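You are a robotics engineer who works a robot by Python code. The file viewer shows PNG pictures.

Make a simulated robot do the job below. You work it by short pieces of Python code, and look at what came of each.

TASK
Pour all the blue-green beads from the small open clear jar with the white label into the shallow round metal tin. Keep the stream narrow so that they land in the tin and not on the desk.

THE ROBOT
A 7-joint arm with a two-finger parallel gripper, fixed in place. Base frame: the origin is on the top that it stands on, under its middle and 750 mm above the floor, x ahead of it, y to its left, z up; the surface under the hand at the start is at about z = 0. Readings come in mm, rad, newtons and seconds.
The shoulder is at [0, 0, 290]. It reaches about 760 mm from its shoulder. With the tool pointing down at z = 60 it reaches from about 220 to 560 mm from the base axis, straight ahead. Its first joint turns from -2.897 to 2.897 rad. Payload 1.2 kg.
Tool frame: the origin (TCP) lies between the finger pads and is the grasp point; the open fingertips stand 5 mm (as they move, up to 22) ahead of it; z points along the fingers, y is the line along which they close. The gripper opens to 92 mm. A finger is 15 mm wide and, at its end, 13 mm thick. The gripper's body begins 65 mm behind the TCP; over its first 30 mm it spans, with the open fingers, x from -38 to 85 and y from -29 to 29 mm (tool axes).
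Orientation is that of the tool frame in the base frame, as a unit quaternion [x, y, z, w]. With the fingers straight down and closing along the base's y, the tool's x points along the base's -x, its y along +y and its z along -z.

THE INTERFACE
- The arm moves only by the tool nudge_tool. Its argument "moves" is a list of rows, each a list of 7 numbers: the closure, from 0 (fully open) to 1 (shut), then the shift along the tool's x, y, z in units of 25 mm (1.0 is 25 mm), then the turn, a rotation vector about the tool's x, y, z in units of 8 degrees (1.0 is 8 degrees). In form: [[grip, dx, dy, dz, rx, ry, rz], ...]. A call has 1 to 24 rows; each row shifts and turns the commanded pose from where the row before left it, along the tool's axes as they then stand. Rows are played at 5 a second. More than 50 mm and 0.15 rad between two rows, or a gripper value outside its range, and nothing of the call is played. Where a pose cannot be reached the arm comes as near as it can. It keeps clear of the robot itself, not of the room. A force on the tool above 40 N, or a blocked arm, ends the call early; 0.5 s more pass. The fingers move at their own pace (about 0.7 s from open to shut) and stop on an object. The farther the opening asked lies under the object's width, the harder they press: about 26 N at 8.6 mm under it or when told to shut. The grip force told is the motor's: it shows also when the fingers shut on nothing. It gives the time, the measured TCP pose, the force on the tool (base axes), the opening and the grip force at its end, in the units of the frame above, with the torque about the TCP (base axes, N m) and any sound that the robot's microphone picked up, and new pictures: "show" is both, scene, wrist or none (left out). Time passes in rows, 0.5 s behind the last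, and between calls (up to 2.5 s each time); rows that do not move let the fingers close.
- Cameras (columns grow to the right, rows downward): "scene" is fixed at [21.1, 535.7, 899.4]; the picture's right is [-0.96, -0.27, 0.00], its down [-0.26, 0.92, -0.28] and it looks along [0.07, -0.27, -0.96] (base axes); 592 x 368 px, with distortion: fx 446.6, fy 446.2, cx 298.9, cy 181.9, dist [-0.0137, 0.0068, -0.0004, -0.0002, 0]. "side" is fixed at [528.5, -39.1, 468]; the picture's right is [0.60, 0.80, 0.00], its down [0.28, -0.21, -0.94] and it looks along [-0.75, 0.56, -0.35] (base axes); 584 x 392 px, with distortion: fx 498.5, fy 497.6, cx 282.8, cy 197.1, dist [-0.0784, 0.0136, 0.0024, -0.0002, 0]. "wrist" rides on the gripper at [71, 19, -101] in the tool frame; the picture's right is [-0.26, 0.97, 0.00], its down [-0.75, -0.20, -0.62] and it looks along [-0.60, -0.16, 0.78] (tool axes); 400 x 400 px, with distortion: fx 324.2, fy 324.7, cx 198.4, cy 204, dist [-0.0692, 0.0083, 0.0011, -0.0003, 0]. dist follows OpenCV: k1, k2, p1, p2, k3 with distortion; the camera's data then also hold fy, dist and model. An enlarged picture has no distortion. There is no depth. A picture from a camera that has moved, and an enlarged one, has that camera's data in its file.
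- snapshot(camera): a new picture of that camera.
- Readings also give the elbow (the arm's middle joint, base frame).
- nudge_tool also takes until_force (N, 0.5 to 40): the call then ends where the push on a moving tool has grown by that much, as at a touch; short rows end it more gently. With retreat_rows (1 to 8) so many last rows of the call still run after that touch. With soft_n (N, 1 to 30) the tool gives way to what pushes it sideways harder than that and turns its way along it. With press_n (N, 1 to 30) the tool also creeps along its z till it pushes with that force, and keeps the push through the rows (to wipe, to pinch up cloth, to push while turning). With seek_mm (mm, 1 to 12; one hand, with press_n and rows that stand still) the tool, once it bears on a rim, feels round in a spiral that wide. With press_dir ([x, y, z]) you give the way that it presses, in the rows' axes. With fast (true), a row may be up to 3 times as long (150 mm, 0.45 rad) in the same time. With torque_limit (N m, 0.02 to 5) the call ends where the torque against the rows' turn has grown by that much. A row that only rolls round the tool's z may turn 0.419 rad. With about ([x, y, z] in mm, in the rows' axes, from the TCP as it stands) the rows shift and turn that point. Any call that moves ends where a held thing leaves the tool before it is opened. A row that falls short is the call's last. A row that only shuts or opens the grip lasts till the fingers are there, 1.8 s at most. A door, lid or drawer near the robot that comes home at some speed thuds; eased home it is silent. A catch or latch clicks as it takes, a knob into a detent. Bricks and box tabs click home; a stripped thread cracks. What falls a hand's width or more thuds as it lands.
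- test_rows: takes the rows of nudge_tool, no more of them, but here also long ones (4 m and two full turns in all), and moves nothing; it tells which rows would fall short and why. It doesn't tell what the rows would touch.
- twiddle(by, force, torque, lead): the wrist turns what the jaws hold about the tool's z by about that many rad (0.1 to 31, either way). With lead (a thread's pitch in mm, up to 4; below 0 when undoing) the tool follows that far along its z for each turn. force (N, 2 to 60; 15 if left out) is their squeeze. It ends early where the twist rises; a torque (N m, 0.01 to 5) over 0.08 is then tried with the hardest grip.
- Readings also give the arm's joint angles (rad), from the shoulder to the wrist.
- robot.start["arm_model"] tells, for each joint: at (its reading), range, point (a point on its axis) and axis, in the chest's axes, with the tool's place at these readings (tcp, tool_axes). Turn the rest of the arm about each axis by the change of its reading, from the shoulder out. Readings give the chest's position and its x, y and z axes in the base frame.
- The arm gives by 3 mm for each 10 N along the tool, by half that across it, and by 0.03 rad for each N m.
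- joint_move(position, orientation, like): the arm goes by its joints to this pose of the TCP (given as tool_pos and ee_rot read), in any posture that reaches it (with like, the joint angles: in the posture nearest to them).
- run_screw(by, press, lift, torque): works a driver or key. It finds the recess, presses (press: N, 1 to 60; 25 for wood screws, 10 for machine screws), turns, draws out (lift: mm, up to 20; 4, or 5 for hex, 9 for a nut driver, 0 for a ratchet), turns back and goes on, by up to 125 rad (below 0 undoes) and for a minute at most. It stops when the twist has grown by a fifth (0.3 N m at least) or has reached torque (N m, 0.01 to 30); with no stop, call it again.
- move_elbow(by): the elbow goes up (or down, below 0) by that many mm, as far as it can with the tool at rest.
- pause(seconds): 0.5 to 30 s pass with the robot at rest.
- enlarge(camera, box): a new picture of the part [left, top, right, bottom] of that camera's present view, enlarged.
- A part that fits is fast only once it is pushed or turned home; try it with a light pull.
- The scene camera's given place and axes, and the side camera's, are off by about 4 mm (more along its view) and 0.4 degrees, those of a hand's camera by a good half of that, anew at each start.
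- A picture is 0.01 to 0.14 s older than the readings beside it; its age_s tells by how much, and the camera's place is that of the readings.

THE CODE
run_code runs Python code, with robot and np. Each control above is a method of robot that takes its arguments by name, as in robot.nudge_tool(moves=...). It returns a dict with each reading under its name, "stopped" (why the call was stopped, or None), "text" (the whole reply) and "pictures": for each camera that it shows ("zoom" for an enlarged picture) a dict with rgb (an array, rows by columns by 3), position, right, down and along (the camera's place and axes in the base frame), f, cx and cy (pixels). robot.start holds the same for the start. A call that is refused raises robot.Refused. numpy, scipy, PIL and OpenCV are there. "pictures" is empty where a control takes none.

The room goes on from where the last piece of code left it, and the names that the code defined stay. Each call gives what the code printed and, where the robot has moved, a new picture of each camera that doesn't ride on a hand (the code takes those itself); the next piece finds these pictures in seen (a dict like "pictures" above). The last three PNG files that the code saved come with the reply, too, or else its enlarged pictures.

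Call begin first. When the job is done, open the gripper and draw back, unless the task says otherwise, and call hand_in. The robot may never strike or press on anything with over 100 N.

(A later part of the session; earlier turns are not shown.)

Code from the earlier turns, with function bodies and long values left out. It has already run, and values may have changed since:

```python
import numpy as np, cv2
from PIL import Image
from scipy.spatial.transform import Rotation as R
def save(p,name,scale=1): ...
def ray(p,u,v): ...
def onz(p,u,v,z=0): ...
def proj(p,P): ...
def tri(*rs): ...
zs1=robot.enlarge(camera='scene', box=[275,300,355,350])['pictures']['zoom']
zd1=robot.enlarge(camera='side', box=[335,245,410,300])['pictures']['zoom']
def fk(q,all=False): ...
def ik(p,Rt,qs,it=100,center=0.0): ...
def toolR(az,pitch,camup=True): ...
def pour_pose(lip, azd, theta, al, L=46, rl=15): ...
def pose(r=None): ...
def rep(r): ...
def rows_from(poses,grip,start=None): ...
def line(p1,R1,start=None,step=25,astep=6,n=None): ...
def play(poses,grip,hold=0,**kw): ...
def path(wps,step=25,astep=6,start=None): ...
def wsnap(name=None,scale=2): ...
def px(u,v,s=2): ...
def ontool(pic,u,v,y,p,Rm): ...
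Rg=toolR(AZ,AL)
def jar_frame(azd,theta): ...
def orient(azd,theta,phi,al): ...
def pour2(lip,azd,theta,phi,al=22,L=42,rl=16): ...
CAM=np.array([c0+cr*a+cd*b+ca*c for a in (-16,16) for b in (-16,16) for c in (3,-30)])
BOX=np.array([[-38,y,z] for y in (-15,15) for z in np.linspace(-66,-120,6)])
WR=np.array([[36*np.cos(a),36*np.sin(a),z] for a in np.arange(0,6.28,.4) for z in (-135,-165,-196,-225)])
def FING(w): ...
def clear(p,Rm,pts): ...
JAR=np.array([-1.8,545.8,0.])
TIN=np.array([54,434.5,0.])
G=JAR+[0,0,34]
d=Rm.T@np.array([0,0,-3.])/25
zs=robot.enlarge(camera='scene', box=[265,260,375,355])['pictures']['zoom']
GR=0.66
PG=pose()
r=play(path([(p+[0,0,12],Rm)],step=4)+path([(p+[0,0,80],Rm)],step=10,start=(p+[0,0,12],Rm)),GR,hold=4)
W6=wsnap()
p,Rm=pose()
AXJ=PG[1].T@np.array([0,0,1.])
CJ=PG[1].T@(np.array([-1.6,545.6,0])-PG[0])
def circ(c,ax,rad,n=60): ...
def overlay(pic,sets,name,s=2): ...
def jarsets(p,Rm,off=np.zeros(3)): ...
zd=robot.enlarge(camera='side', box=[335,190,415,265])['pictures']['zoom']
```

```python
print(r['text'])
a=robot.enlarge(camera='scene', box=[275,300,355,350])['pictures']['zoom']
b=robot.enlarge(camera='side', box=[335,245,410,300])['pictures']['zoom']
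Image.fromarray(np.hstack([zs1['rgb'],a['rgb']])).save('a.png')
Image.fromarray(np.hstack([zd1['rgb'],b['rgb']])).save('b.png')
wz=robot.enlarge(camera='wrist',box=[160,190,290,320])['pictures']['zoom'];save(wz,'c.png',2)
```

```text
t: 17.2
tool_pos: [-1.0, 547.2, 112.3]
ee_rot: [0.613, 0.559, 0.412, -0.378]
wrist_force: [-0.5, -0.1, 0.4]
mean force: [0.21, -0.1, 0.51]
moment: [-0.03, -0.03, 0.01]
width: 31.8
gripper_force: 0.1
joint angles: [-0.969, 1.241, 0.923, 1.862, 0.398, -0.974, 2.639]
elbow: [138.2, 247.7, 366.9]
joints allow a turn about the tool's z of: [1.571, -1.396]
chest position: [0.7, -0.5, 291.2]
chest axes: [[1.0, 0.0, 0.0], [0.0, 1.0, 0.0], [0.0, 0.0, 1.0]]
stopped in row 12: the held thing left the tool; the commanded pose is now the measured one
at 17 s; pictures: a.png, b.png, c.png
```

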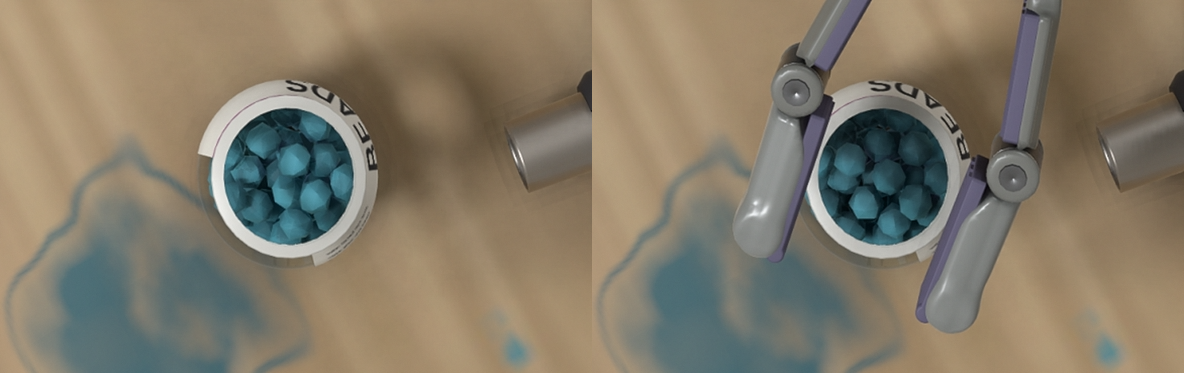

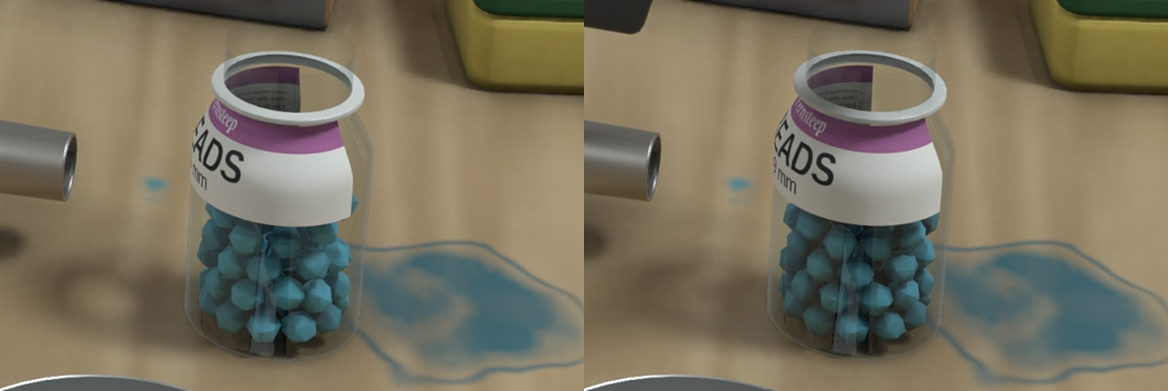

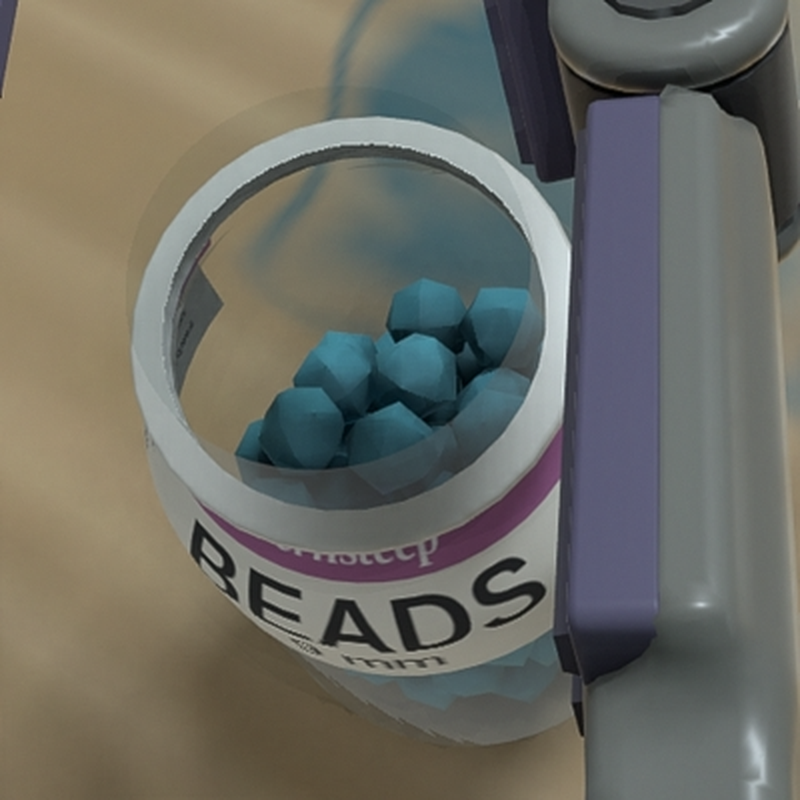

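```python
a=robot.enlarge(camera='scene', box=[200,200,470,368])['pictures']['zoom'];save(a,'a.png',1.8)
p,Rm=pose()
r=rep(robot.nudge_tool(moves=[[0.32,0,0,0,0,0,0]]*2))
r=play(path([(np.array([-1.4,546.0,70]),Rg),(np.array([-1.4,546.0,31]),Rg)],step=6),0.32,hold=2,until_force=4)
W4=wsnap('b.png')
zs=robot.enlarge(camera='scene', box=[265,260,375,355])['pictures']['zoom'];save(zs,'c.png',1.6)
```

```text
t 18.1 pos [ -1.  547.2 112.3] Z [ 0.08  0.92 -0.38] X [0.04 0.37 0.93] F [-1.1, -0.1, 1.0] M [0.03, -0.02, 0.01] w 62.5 gf 0.0 q [-0.969, 1.241, 0.923, 1.862, 0.398, -0.974, 2.639] stop None
    ['mean force: [-0.15, 0.07, 0.07]', "joints allow a turn about the tool's z of: [1.571, -1.396]"]
t 22.0 pos [ -0.9 544.8  29.7] Z [ 0.08  0.92 -0.38] X [0.04 0.37 0.93] F [0.1, 0.0, -0.2] M [-0.01, 0.0, 0.02] w 62.5 gf 0.2 q [-1.079, 1.407, 0.688, 1.728, 0.084, -1.051, 2.499] stop None
    ['mean force: [-0.31, 0.16, -0.2]', "joints allow a turn about the tool's z of: [1.745, -0.698]"]
at 22 s; pictures: scene, side, a.png, b.png, c.png
```

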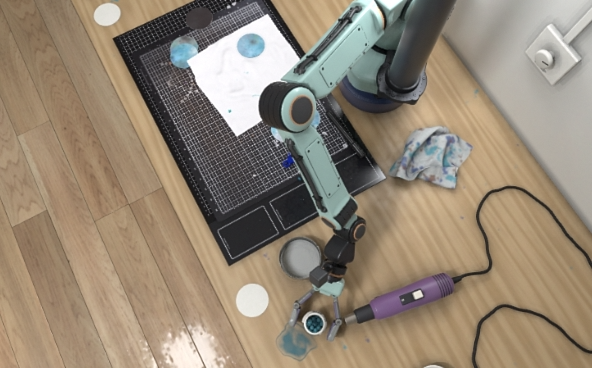

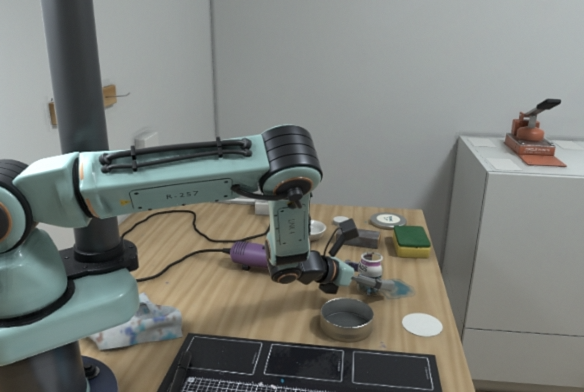

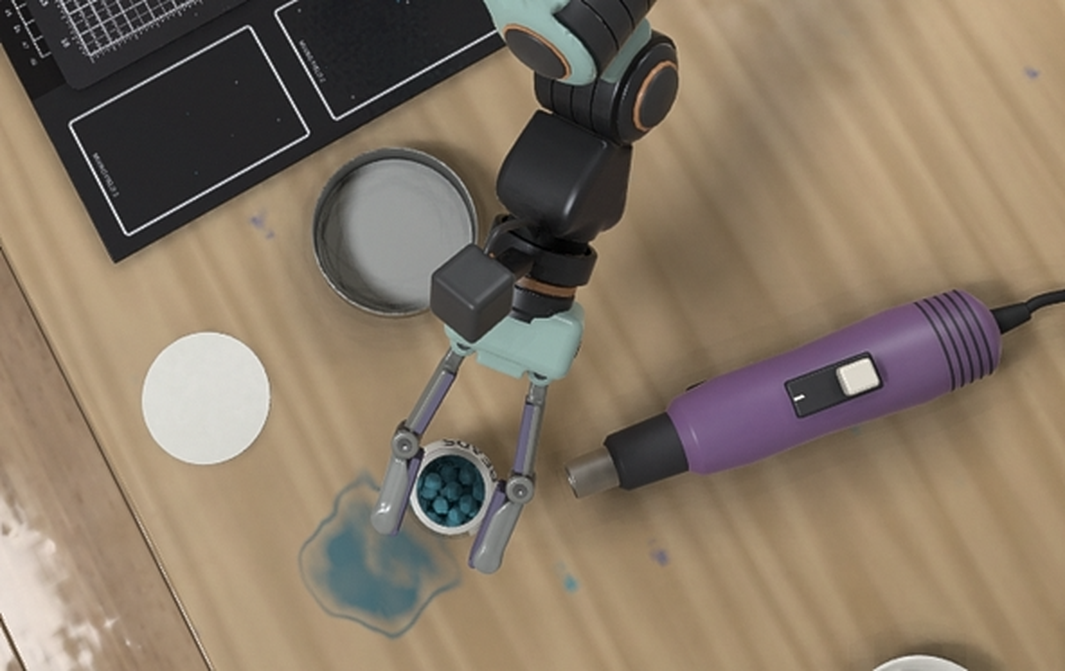

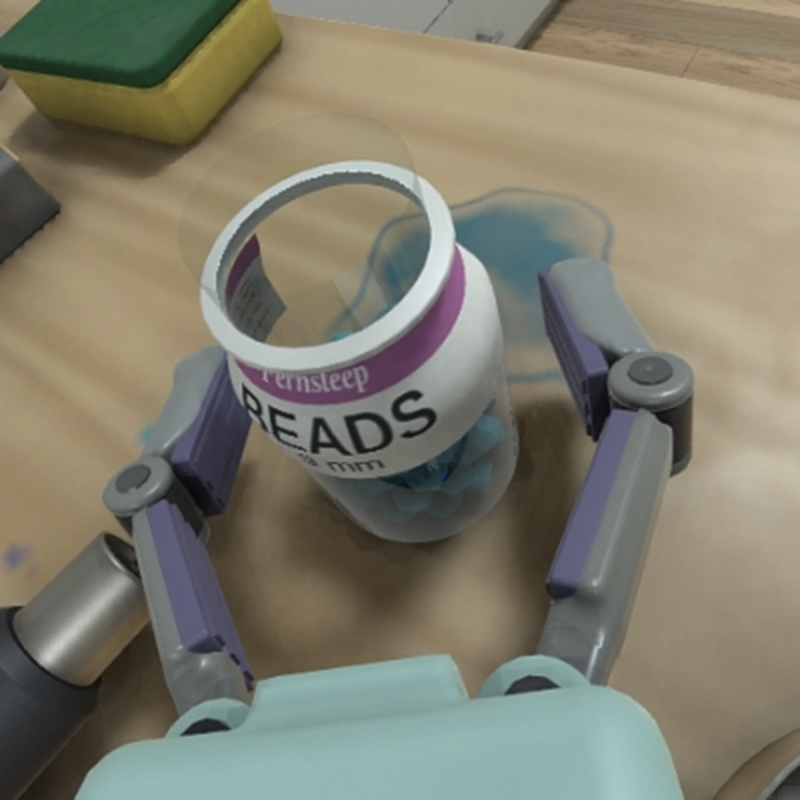

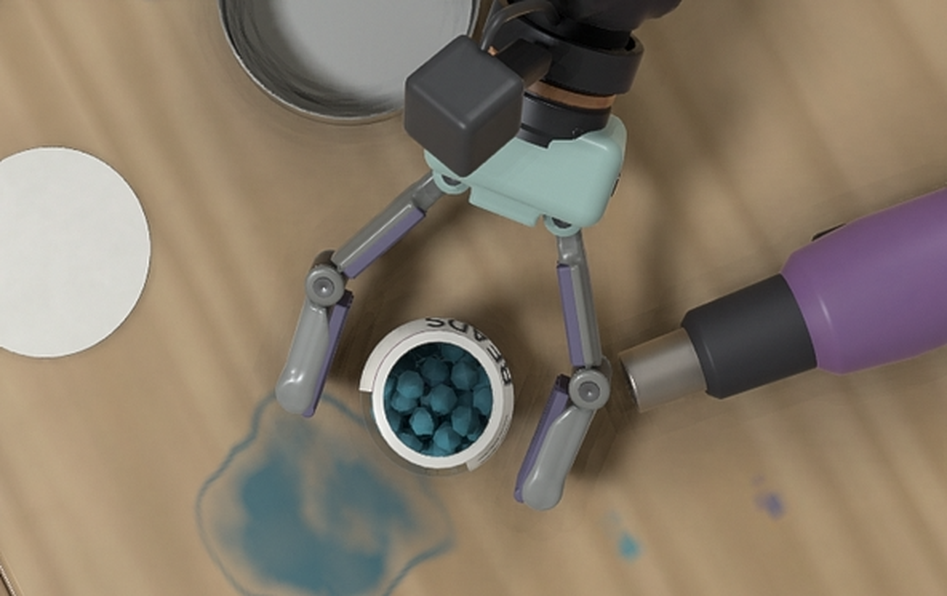

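```python
r=rep(robot.nudge_tool(moves=[[g,0,0,0,0,0,0] for g in (0.40,0.46,0.50,0.54,0.58,0.62,0.62,0.62)]))
GR=0.62
PG=pose();ims=[wsnap()]
def up(dz,n=2,hold=3,**kw):
    p,Rm=pose();d=Rm.T@np.array([0,0,dz])/25/n
    return rep(robot.nudge_tool(moves=[[GR,*d,0,0,0]]*n+[[GR,0,0,0,0,0,0]]*hold,**kw))
r=up(4);ims.append(wsnap())
r=rep(robot.pause(seconds=2));ims.append(wsnap())
def strip(ims,name,box=(70,40,300,300),s=2):
    a=np.hstack([i['rgb'][box[1]:box[3],box[0]:box[2]] for i in ims])
    Image.fromarray(cv2.resize(a,None,fx=s,fy=s,interpolation=cv2.INTER_CUBIC)).save(name)
strip(ims,'a.png')
b=robot.enlarge(camera='side', box=[335,245,410,300])['pictures']['zoom'];save(b,'b.png',1.5)
```

```text
t 23.9 pos [ -2.1 545.5  29.4] Z [ 0.08  0.92 -0.38] X [0.04 0.37 0.93] F [0.2, 0.8, 1.2] M [-0.01, 0.01, 0.01] w 42.1 gf 15.5 q [-1.077, 1.405, 0.689, 1.73, 0.087, -1.051, 2.498] stop None
    ['mean force: [0.19, -0.01, 0.18]', "joints allow a turn about the tool's z of: [1.745, -0.698]"]
t 25.0 pos [ -1.7 543.4  33.4] Z [ 0.08  0.92 -0.38] X [0.04 0.37 0.93] F [-0.2, -0.5, -0.6] M [-0.02, 0.03, 0.0] w 42.1 gf 15.0 q [-1.084, 1.388, 0.684, 1.738, 0.108, -1.049, 2.529] stop None
    ['mean force: [-0.11, 0.13, -0.43]', "joints allow a turn about the tool's z of: [1.745, -0.698]"]
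t 27.0 pos [ -1.7 543.4  33.4] Z [ 0.08  0.92 -0.38] X [0.04 0.37 0.93] F [0.8, 0.2, -0.4] M [-0.02, 0.05, 0.0] w 42.1 gf 15.9 q [-1.084, 1.388, 0.684, 1.738, 0.106, -1.049, 2.529] stop None
    ['mean force: [0.02, 0.04, -0.57]']
at 27 s; pictures: scene, side, a.png, b.png
```

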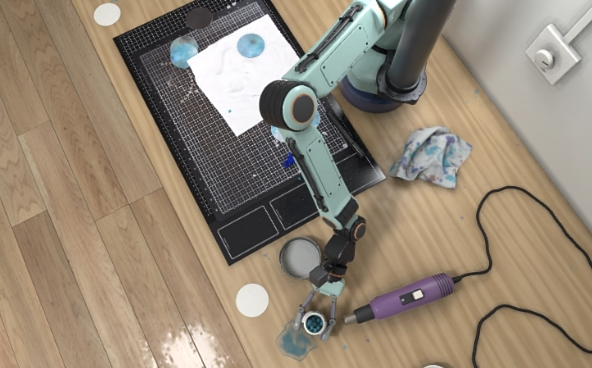

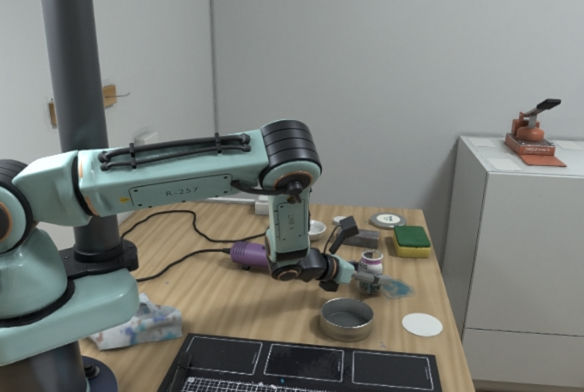

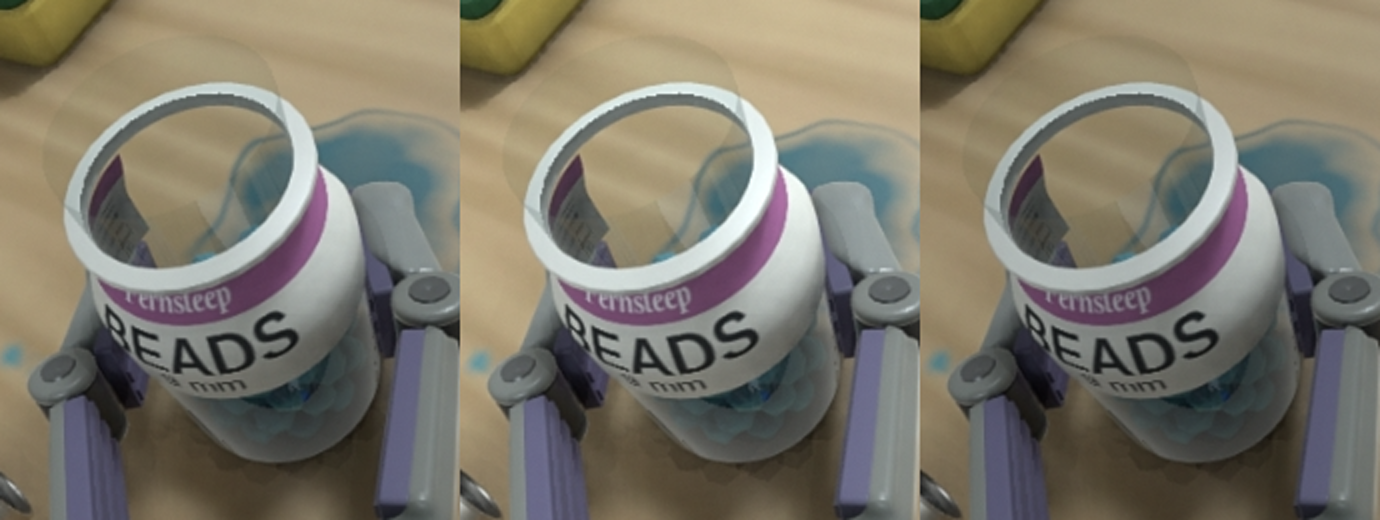

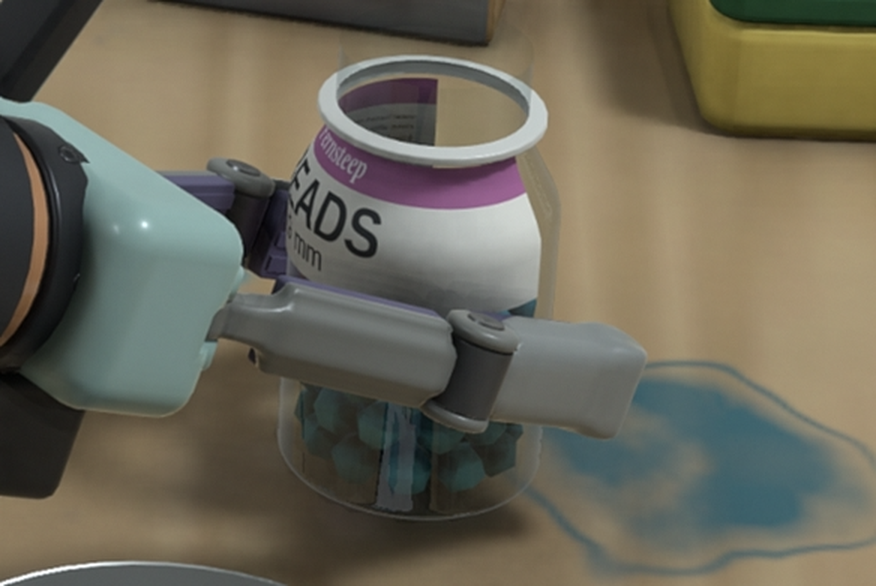

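```python
REF=ims[1]
def gray(p): return cv2.cvtColor(p['rgb'],cv2.COLOR_RGB2GRAY)
def slip(w):
    a=cv2.resize(gray(REF),None,fx=4,fy=4,interpolation=cv2.INTER_CUBIC);b=cv2.resize(gray(w),None,fx=4,fy=4,interpolation=cv2.INTER_CUBIC)
    x0,y0,x1,y1=[4*k for k in (130,178,225,232)]
    m=cv2.matchTemplate(b,a[y0:y1,x0:x1],cv2.TM_CCOEFF_NORMED)
    _,mx,_,loc=cv2.minMaxLoc(m)
    return (loc[0]-x0)/4,(loc[1]-y0)/4,round(mx,2)
print([slip(i) for i in ims])
ims2=[]
for k in range(4):
    r=up(6,n=3,hold=2);w=wsnap();ims2.append(w);s=slip(w);print('slip',s)
    if r['stopped'] or abs(s[0])+abs(s[1])>3: break
strip(ims2[-3:],'a.png')
```

```text
[(0.0, 0.0, 1.0), (0.0, 0.0, 1.0), (0.0, 0.0, 1.0)]
t 28.3 pos [ -1.2 544.5  40.6] Z [ 0.08  0.92 -0.38] X [0.04 0.37 0.93] F [-0.5, -0.5, 0.3] M [0.0, 0.02, 0.02] w 42.1 gf 15.9 q [-1.072, 1.375, 0.707, 1.751, 0.129, -1.044, 2.532] stop None
    ['mean force: [-0.11, -0.3, -0.61]', "joints allow a turn about the tool's z of: [1.745, -0.698]"]
slip (0.0, 0.0, 1.0)
t 29.4 pos [  0.1 545.6  45.8] Z [ 0.08  0.92 -0.38] X [0.04 0.37 0.93] F [0.6, 0.3, -0.3] M [0.0, 0.0, -0.01] w 42.1 gf 15.8 q [-1.061, 1.365, 0.726, 1.761, 0.148, -1.04, 2.536] stop None
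    ['mean force: [-0.01, -0.15, -0.53]', "joints allow a turn about the tool's z of: [1.745, -0.873]"]
slip (0.0, 0.0, 1.0)
t 30.5 pos [ -2.4 546.1  52.3] Z [ 0.08  0.92 -0.38] X [0.04 0.37 0.93] F [-0.6, -0.3, -0.2] M [-0.02, -0.04, 0.02] w 42.1 gf 15.5 q [-1.049, 1.354, 0.747, 1.775, 0.171, -1.037, 2.539] stop None
    ['mean force: [0.01, -0.35, -0.29]', "joints allow a turn about the tool's z of: [1.745, -0.873]"]
slip (0.0, 0.0, 1.0)
t 31.6 pos [ -1.4 545.6  59. ] Z [ 0.08  0.92 -0.38] X [0.04 0.37 0.93] F [-0.6, -0.1, -1.4] M [0.0, 0.01, 0.01] w 42.1 gf 15.6 q [-1.038, 1.344, 0.766, 1.785, 0.192, -1.033, 2.545] stop None
    ['mean force: [-0.24, -0.18, -0.06]', "joints allow a turn about the tool's z of: [1.745, -0.873]"]
slip (0.0, 0.0, 1.0)
at 32 s; pictures: scene, side, a.png
```

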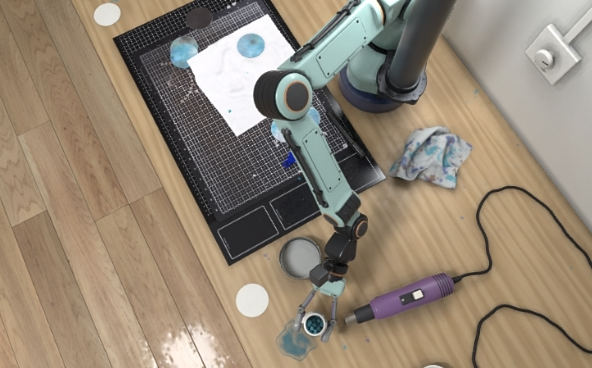

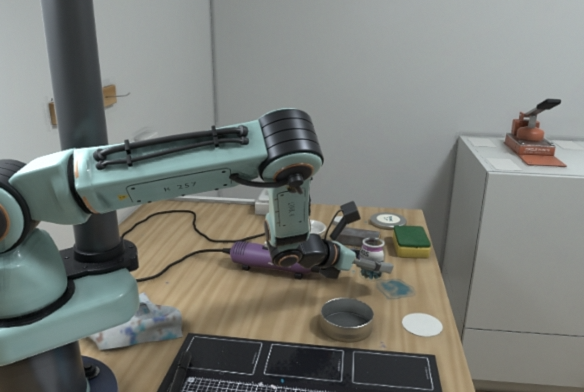

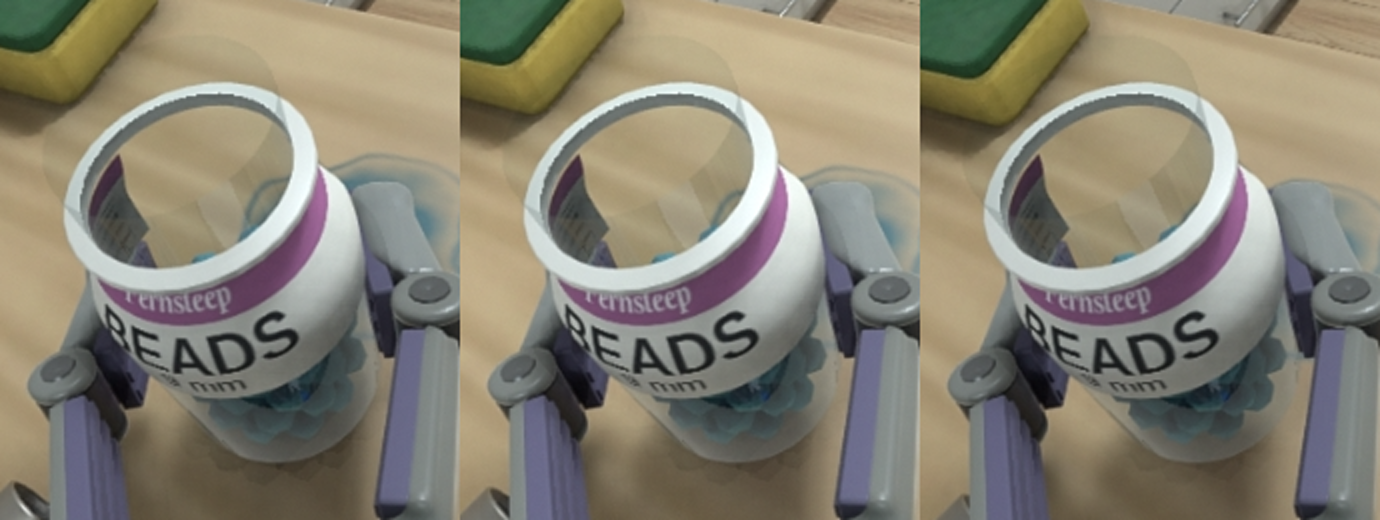

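```python
r=rep(robot.pause(seconds=5));print(slip(wsnap()))
CMD=[np.array([-1.3,545.2,58.3]),pose()[1]]
print(R.from_matrix(CMD[1]@Rg.T).as_rotvec(degrees=True),R.from_matrix(PG[1]@Rg.T).as_rotvec(degrees=True))
L=47;AL=22.2
AXJ=toolR(0,AL).T@np.array([0,0,1.]);CJ=toolR(0,AL).T@np.array([0.7,0,-30])
prof=[(0,22.5),(10,22.5),(20,22.5),(30,22.5),(36,22.5),(42,22.5),(48,22.5),(52,22),(56,20.5),(60,18.5),(63,17),(65,19.3),(68,19.3),(72,16.3),(77,16.3)]
JARP=np.vstack([circ(CJ+AXJ*z,AXJ,rad,36) for z,rad in prof])
def FINGD(w=43):
    pts=[]
    for s in (-1,1):
        for x in (-9,0,9):
            for z in np.linspace(-28,22,11):
                for y in (w/2,w/2+7,w/2+(17 if z<-12 else 14)): pts.append([x,s*y,z])
    return np.array(pts)
FP=FINGD()
AZD=250
d=jar_frame(AZD,0)[0]
for phi in (30,20):
  for th in (50,60,70,80,90,100,110,120,130,140):
    for zl in range(20,90):
        p,Rt=pour2(TIN+[0,0,zl]-d*17,AZD,th,phi,AL,L)
        cj,cf,cc=clear(p,Rt,JARP),clear(p,Rt,FP),clear(p,Rt,CAM)
        if min(cj)>=5 and min(cf)>=6 and min(cc)>=12: break
    print(phi,th,zl,p.round(),cj,cf,cc)
```

```text
t 36.6 pos [ -1.6 545.6  58.9] Z [ 0.08  0.92 -0.38] X [0.04 0.37 0.93] F [0.5, -1.0, -0.1] M [0.0, 0.04, -0.01] w 42.1 gf 15.5 q [-1.038, 1.344, 0.766, 1.785, 0.192, -1.033, 2.545] stop None
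    ['mean force: [0.05, -0.01, -0.68]']
(0.0, 0.0, 1.0)
[ 0.02  0.12 -0.1 ] [ 0.02  0.12 -0.1 ]
30 50 82 [ 76. 494.  64.] (27, 18) (28, 6) (172, 144)
30 60 57 [ 76. 496.  47.] (12, 5) (11, 8) (144, 117)
30 70 51 [ 77. 497.  50.] (18, 5) (14, 14) (132, 104)
30 80 45 [ 77. 497.  53.] (25, 5) (15, 17) (118, 89)
30 90 41 [ 76. 495.  57.] (34, 5) (19, 20) (103, 75)
30 100 36 [ 75. 491.  60.] (34, 5) (22, 21) (86, 60)
30 110 32 [ 73. 487.  63.] (31, 5) (27, 22) (68, 47)
30 120 27 [ 71. 481.  64.] (26, 5) (31, 21) (48, 37)
30 130 23 [ 69. 475.  65.] (22, 5) (36, 21) (23, 34)
30 140 33 [ 66. 467.  79.] (32, 18) (55, 33) (12, 33)
20 50 75 [ 76. 494.  57.] (20, 12) (25, 6) (167, 141)
20 60 57 [ 76. 496.  47.] (12, 5) (15, 10) (146, 121)
20 70 51 [ 77. 497.  50.] (18, 5) (18, 16) (135, 107)
20 80 45 [ 77. 497.  53.] (25, 5) (19, 19) (120, 92)
20 90 41 [ 76. 495.  57.] (34, 5) (23, 21) (106, 77)
20 100 36 [ 75. 491.  60.] (34, 5) (26, 22) (89, 62)
20 110 32 [ 73. 487.  63.] (31, 5) (31, 23) (71, 49)
20 120 27 [ 71. 481.  64.] (26, 5) (34, 23) (51, 38)
20 130 23 [ 69. 475.  65.] (22, 5) (39, 22) (26, 34)
20 140 31 [ 66. 467.  77.] (30, 17) (55, 33) (12, 34)
at 37 s; pictures: scene, side
```

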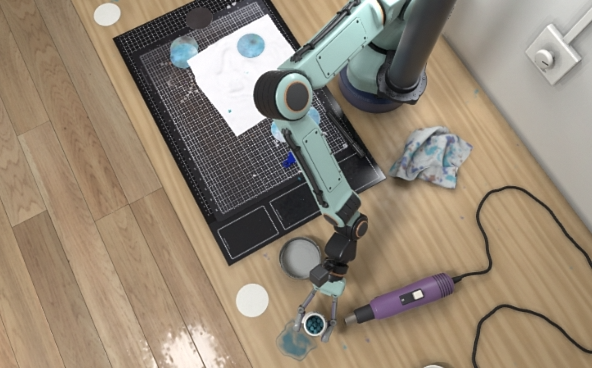

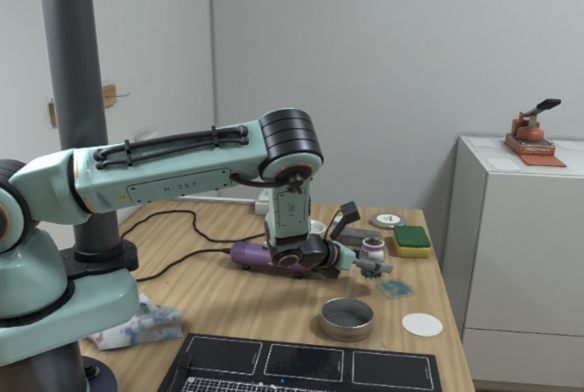

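```python
def go(poses,hold=2,**kw):
    global CMD
    out=None
    while poses:
        ch,poses=poses[:24-hold],poses[24-hold:]
        rows=rows_from(ch,GR,start=tuple(CMD))
        if not poses: rows+= [[float(GR),0,0,0,0,0,0]]*hold
        out=rep(robot.nudge_tool(moves=rows,**kw))
        if out['stopped']:
            CMD=list(pose());break
        CMD=list(ch[-1])
    p,Rm=pose();print('   err',p-CMD[0],R.from_matrix(Rm@CMD[1].T).as_rotvec(degrees=True))
    return out
def interp(a,b,step=6,astep=2.5,ease=True):
    # a,b = (pos,theta,phi,azd)
    Ra,Rb=orient(a[3],a[1],a[2],AL),orient(b[3],b[1],b[2],AL)
    ang=np.degrees(R.from_matrix(Rb@Ra.T).magnitude())
    n=max(2,int(np.ceil(max(np.linalg.norm(np.array(b[0])-a[0])/step,ang/astep))))
    s=np.arange(1,n+1)/n
    if ease: s=0.5*s+0.5*(0.5-0.5*np.cos(np.pi*s))
    return [(np.array(a[0])+(np.array(b[0])-a[0])*k,orient(a[3]+(b[3]-a[3])*k,a[1]+(b[1]-a[1])*k,a[2]+(b[2]-a[2])*k,AL)) for k in s]
def lipst(th,phi,zl,back=17,azd=250):
    d=jar_frame(azd,0)[0]
    return (pour2(TIN+[0,0,zl]-d*back,azd,th,phi,AL,L)[0],th,phi,azd)
K=[(CMD[0].copy(),0,165,250),(np.array([-1,545,80.]),0,165,250),(np.array([50,515,88.]),0,135,250),(np.array([75,497,92.]),22,95,250),(np.array([76,495,85.]),40,58,250),lipst(55,42,88),lipst(65,34,62),lipst(80,30,47),lipst(95,30,40),lipst(110,30,33),lipst(125,30,29),lipst(135,25,32),lipst(145,15,45)]
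print(robot.test_rows(moves=rows_from([(k[0],orient(k[3],k[1],k[2],AL)) for k in K[1:]],GR,start=tuple(CMD)))['text'])
for a,b in zip(K[:-1],K[1:]):
    ps=interp(a,b)
    print(b[0].round(),b[1:],len(ps),[np.min([clear(p,Rt,P) for p,Rt in ps],0).tolist() for P in (JARP,FP,CAM,BOX,WR)])
```

```text
every row is in reach
[ -1. 545.  80.] (0, 165, 250) 4 [[33, 60], [46, 53], [153, 124], [52, 28], [80, 57]]
[ 50. 515.  88.] (0, 135, 250) 12 [[50, 34], [64, 58], [171, 142], [70, 42], [98, 71]]
[ 75. 497.  92.] (22, 95, 250) 19 [[56, 30], [64, 35], [177, 150], [71, 43], [96, 81]]
[ 76. 495.  85.] (40, 58, 250) 17 [[47, 29], [47, 18], [180, 156], [75, 66], [102, 118]]
[ 76. 495.  74.] (55, 42, 250) 9 [[38, 27], [35, 11], [172, 144], [95, 100], [139, 153]]
[ 77. 497.  57.] (65, 34, 250) 6 [[23, 12], [19, 5], [145, 117], [101, 101], [154, 142]]
[ 77. 497.  55.] (80, 30, 250) 7 [[23, 6], [17, 11], [120, 91], [102, 99], [152, 130]]
[ 75. 493.  60.] (95, 30, 250) 7 [[28, 6], [17, 18], [96, 69], [111, 99], [141, 118]]
[ 73. 487.  64.] (110, 30, 250) 6 [[32, 6], [22, 21], [69, 48], [119, 97], [120, 102]]
[ 70. 478.  69.] (125, 30, 250) 7 [[28, 7], [29, 22], [40, 36], [122, 94], [97, 88]]
[ 67. 471.  77.] (135, 25, 250) 5 [[29, 10], [40, 25], [23, 34], [123, 95], [87, 85]]
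[ 65. 463.  93.] (145, 15, 250) 6 [[33, 17], [53, 33], [16, 33], [129, 100], [85, 86]]
at 37 s; pictures: scene, side
```

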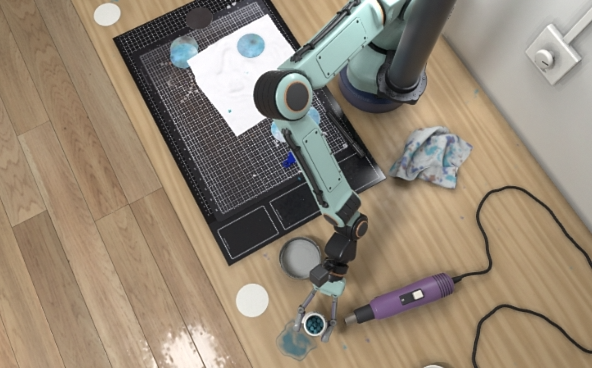

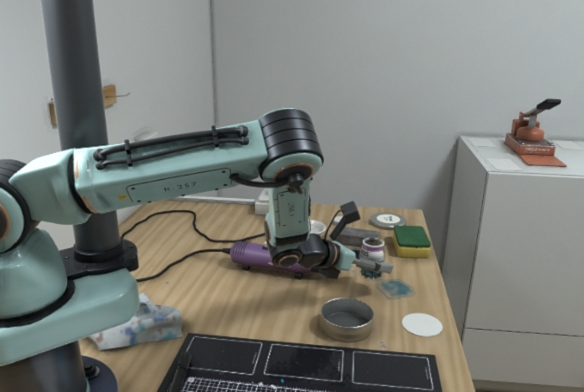

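```python
for a,b in zip(K[:2],K[1:3]):
    r=go(interp(a,b,step=4,astep=2));w=wsnap('a.png');s=slip(w);print('slip',s)
    if r['stopped'] or abs(s[0])+abs(s[1])>2: break
```

```text
t 38.3 pos [  0.2 545.7  79.1] Z [ 0.08  0.92 -0.38] X [0.04 0.37 0.93] F [-0.2, 0.1, -0.2] M [-0.03, 0.01, 0.0] w 42.1 gf 15.8 q [-1.002, 1.307, 0.836, 1.822, 0.269, -1.016, 2.566] stop None
    ['mean force: [-0.08, -0.08, -0.78]', "joints allow a turn about the tool's z of: [1.745, -1.047]"]
   err [ 1.2  0.7 -0.9] [ 0.21  0.1  -0.1 ]
slip (0.0, 0.0, 1.0)
t 41.8 pos [ 50.8 515.8  87.8] Z [-0.39  0.84 -0.38] X [-0.17  0.34  0.93] F [-0.9, -0.2, -0.4] M [-0.01, -0.02, -0.01] w 42.1 gf 15.6 q [-0.84, 1.164, 0.384, 1.777, -0.698, -0.349, 1.967] stop None
    ['mean force: [-0.45, -0.18, -0.99]', "joints allow a turn about the tool's z of: [1.745, -3.665]"]
   err [ 0.8  0.8 -0.2] [ 0.27 -0.4  -0.02]
slip (0.0, 0.0, 0.97)
at 42 s; pictures: scene, side, a.png
```

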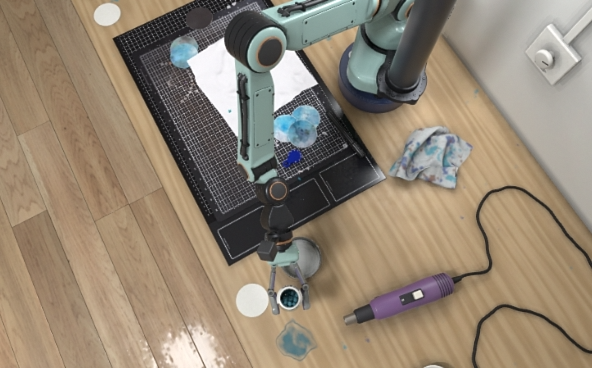

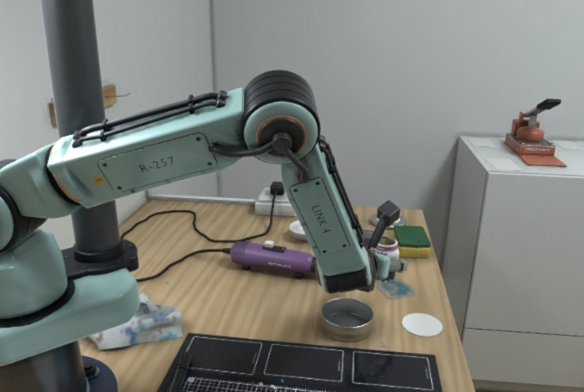

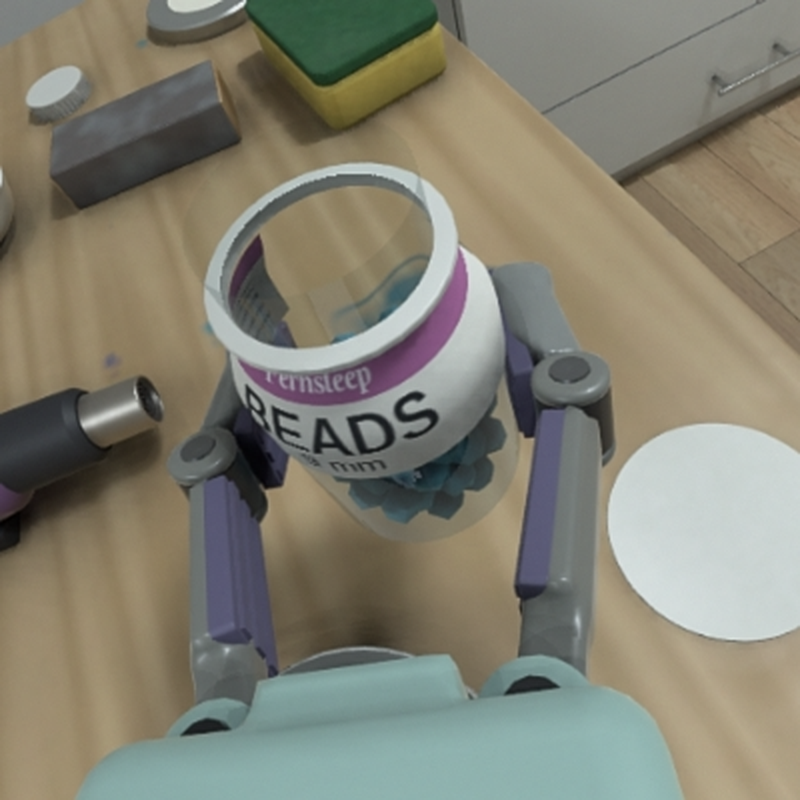

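```python
for a,b in zip(K[2:4],K[3:5]):
    r=go(interp(a,b,step=4,astep=2.2));w=wsnap('a.png');s=slip(w);print('slip',s)
    if r['stopped'] or abs(s[0])+abs(s[1])>2: break
CUR=b
def look():
    global zs,zd
    zs=robot.enlarge(camera='scene', box=[245,222,345,312])['pictures']['zoom'];save(zs,'b.png',1.6)
    zd=robot.enlarge(camera='side', box=[300,262,430,352])['pictures']['zoom'];save(zd,'c.png',1.7)
look()
```

```text
t 46.5 pos [ 74.8 496.8  92.1] Z [-0.79  0.52 -0.32] X [-0.46 -0.17  0.87] F [-0.2, -0.5, 0.0] M [0.02, 0.03, -0.03] w 42.1 gf 15.1 q [-0.792, 1.382, 0.288, 1.171, -1.117, 0.449, 1.648] stop None
    ['mean force: [0.19, -0.44, -0.27]', "joints allow a turn about the tool's z of: [2.793, -4.712]"]
   err [-0.2 -0.2  0.1] [ 0.18 -0.21  0.21]
slip (0.0, -0.25, 0.92)
t 50.9 pos [ 76.7 495.4  84.9] Z [-0.78  0.14 -0.6 ] X [-0.56 -0.59  0.58] F [0.8, -0.1, -0.4] M [-0.04, 0.05, 0.02] w 42.1 gf 15.2 q [-0.909, 1.585, 0.555, 0.524, -1.131, 1.258, 1.497] stop None
    ['mean force: [-0.17, -0.09, -0.56]', "joints allow a turn about the tool's z of: [3.665, -4.712]"]
   err [ 0.7  0.4 -0.1] [-0.09 -0.03  0.18]
slip (0.0, -0.25, 0.88)
at 51 s; pictures: scene, side, a.png, b.png, c.png
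```

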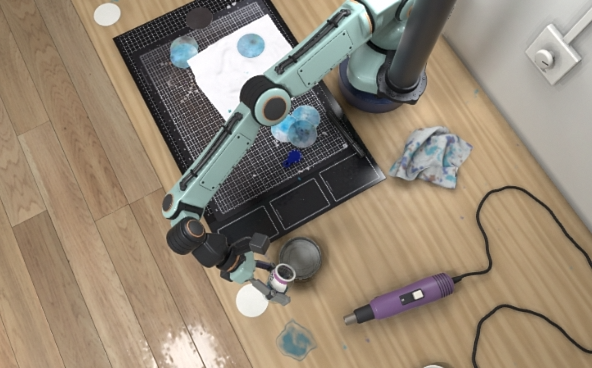

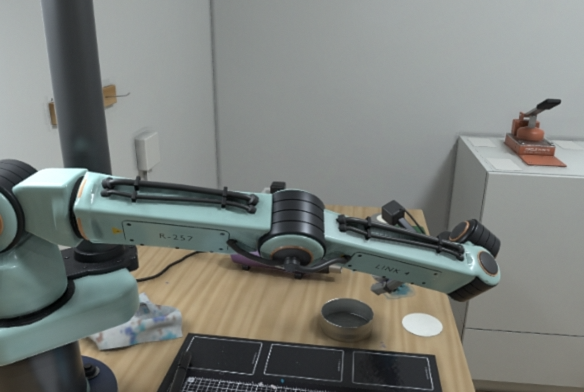

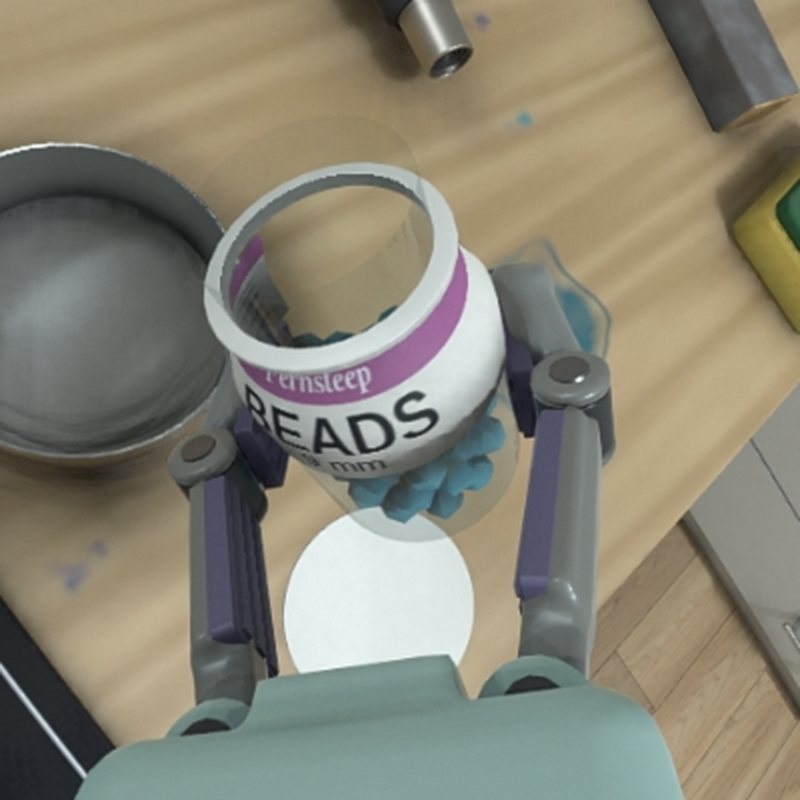

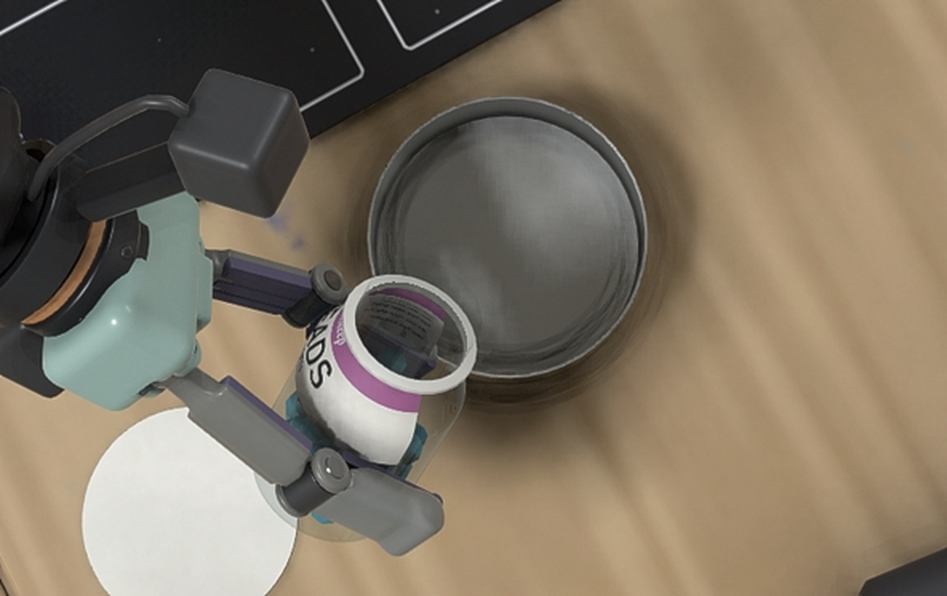

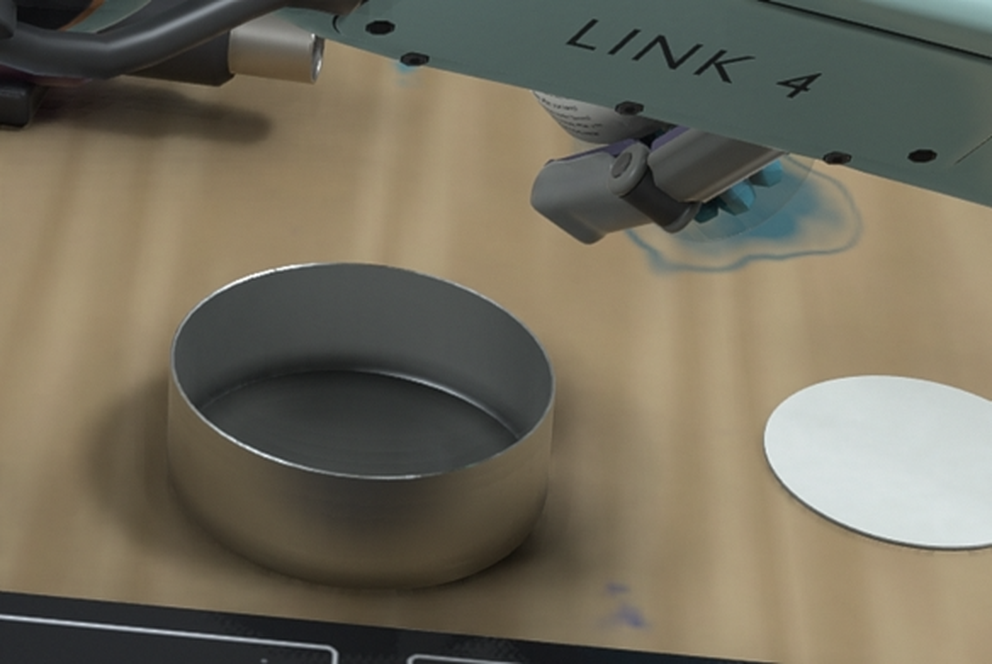

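```python
def step_to(b,step=3,astep=1.5,hold=2,**kw):
    global CUR
    r=go(interp(CUR,b,step=step,astep=astep),hold=hold,**kw)
    if not r['stopped']: CUR=b
    return r
SOFF=np.array([-8.6,2.3,0])
def jarsets(p,Rm,off=np.zeros(3)):
    return [(circ(p+Rm@(CJ+AXJ*z)+off,Rm@AXJ,rad,40),col) for z,rad,col in ((0,22,(255,0,0)),(67,19,(0,255,0)),(77,16,(255,0,0)))]+[(circ(TIN+[0,0,28]+off,np.array([0,0,1.]),41.3),(255,255,0))]
r=step_to(K[5]);print(slip(wsnap()))
if not r['stopped']: r=step_to(lipst(65,34,65))
w=wsnap();print(slip(w));look()
overlay(w,jarsets(*CMD),'a.png');overlay(zs,jarsets(*CMD,SOFF),'b.png',1.6);save(zd,'c.png',1.7)
```

```text
t 54.6 pos [ 76.4 496.   74.7] Z [-0.61  0.13 -0.78] X [-0.56 -0.78  0.3 ] F [-0.5, 1.0, -0.3] M [-0.03, -0.02, -0.05] w 42.1 gf 15.3 q [-1.086, 1.344, -0.019, 0.773, -1.176, 0.845, 1.213] stop None
    ['mean force: [-0.07, 0.36, -0.44]', "joints allow a turn about the tool's z of: [3.84, -4.363]"]
   err [0.28 0.72 0.55] [-0.06 -0.22 -0.1 ]
(0.0, -0.25, 0.8)
t 56.8 pos [ 76.8 498.   60.1] Z [-0.48  0.19 -0.86] X [-0.53 -0.84  0.1 ] F [0.0, -0.2, -1.3] M [-0.03, -0.01, 0.02] w 42.1 gf 15.3 q [-1.264, 1.215, -0.309, 1.044, -1.065, 0.569, 0.929] stop None
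    ['mean force: [-0.25, -0.16, -0.5]', "joints allow a turn about the tool's z of: [3.84, -0.873]"]
   err [0.1  1.14 0.46] [ 0.14 -0.23  0.22]
(0.0, -0.25, 0.78)
at 57 s; pictures: scene, side, a.png, b.png, c.png
```

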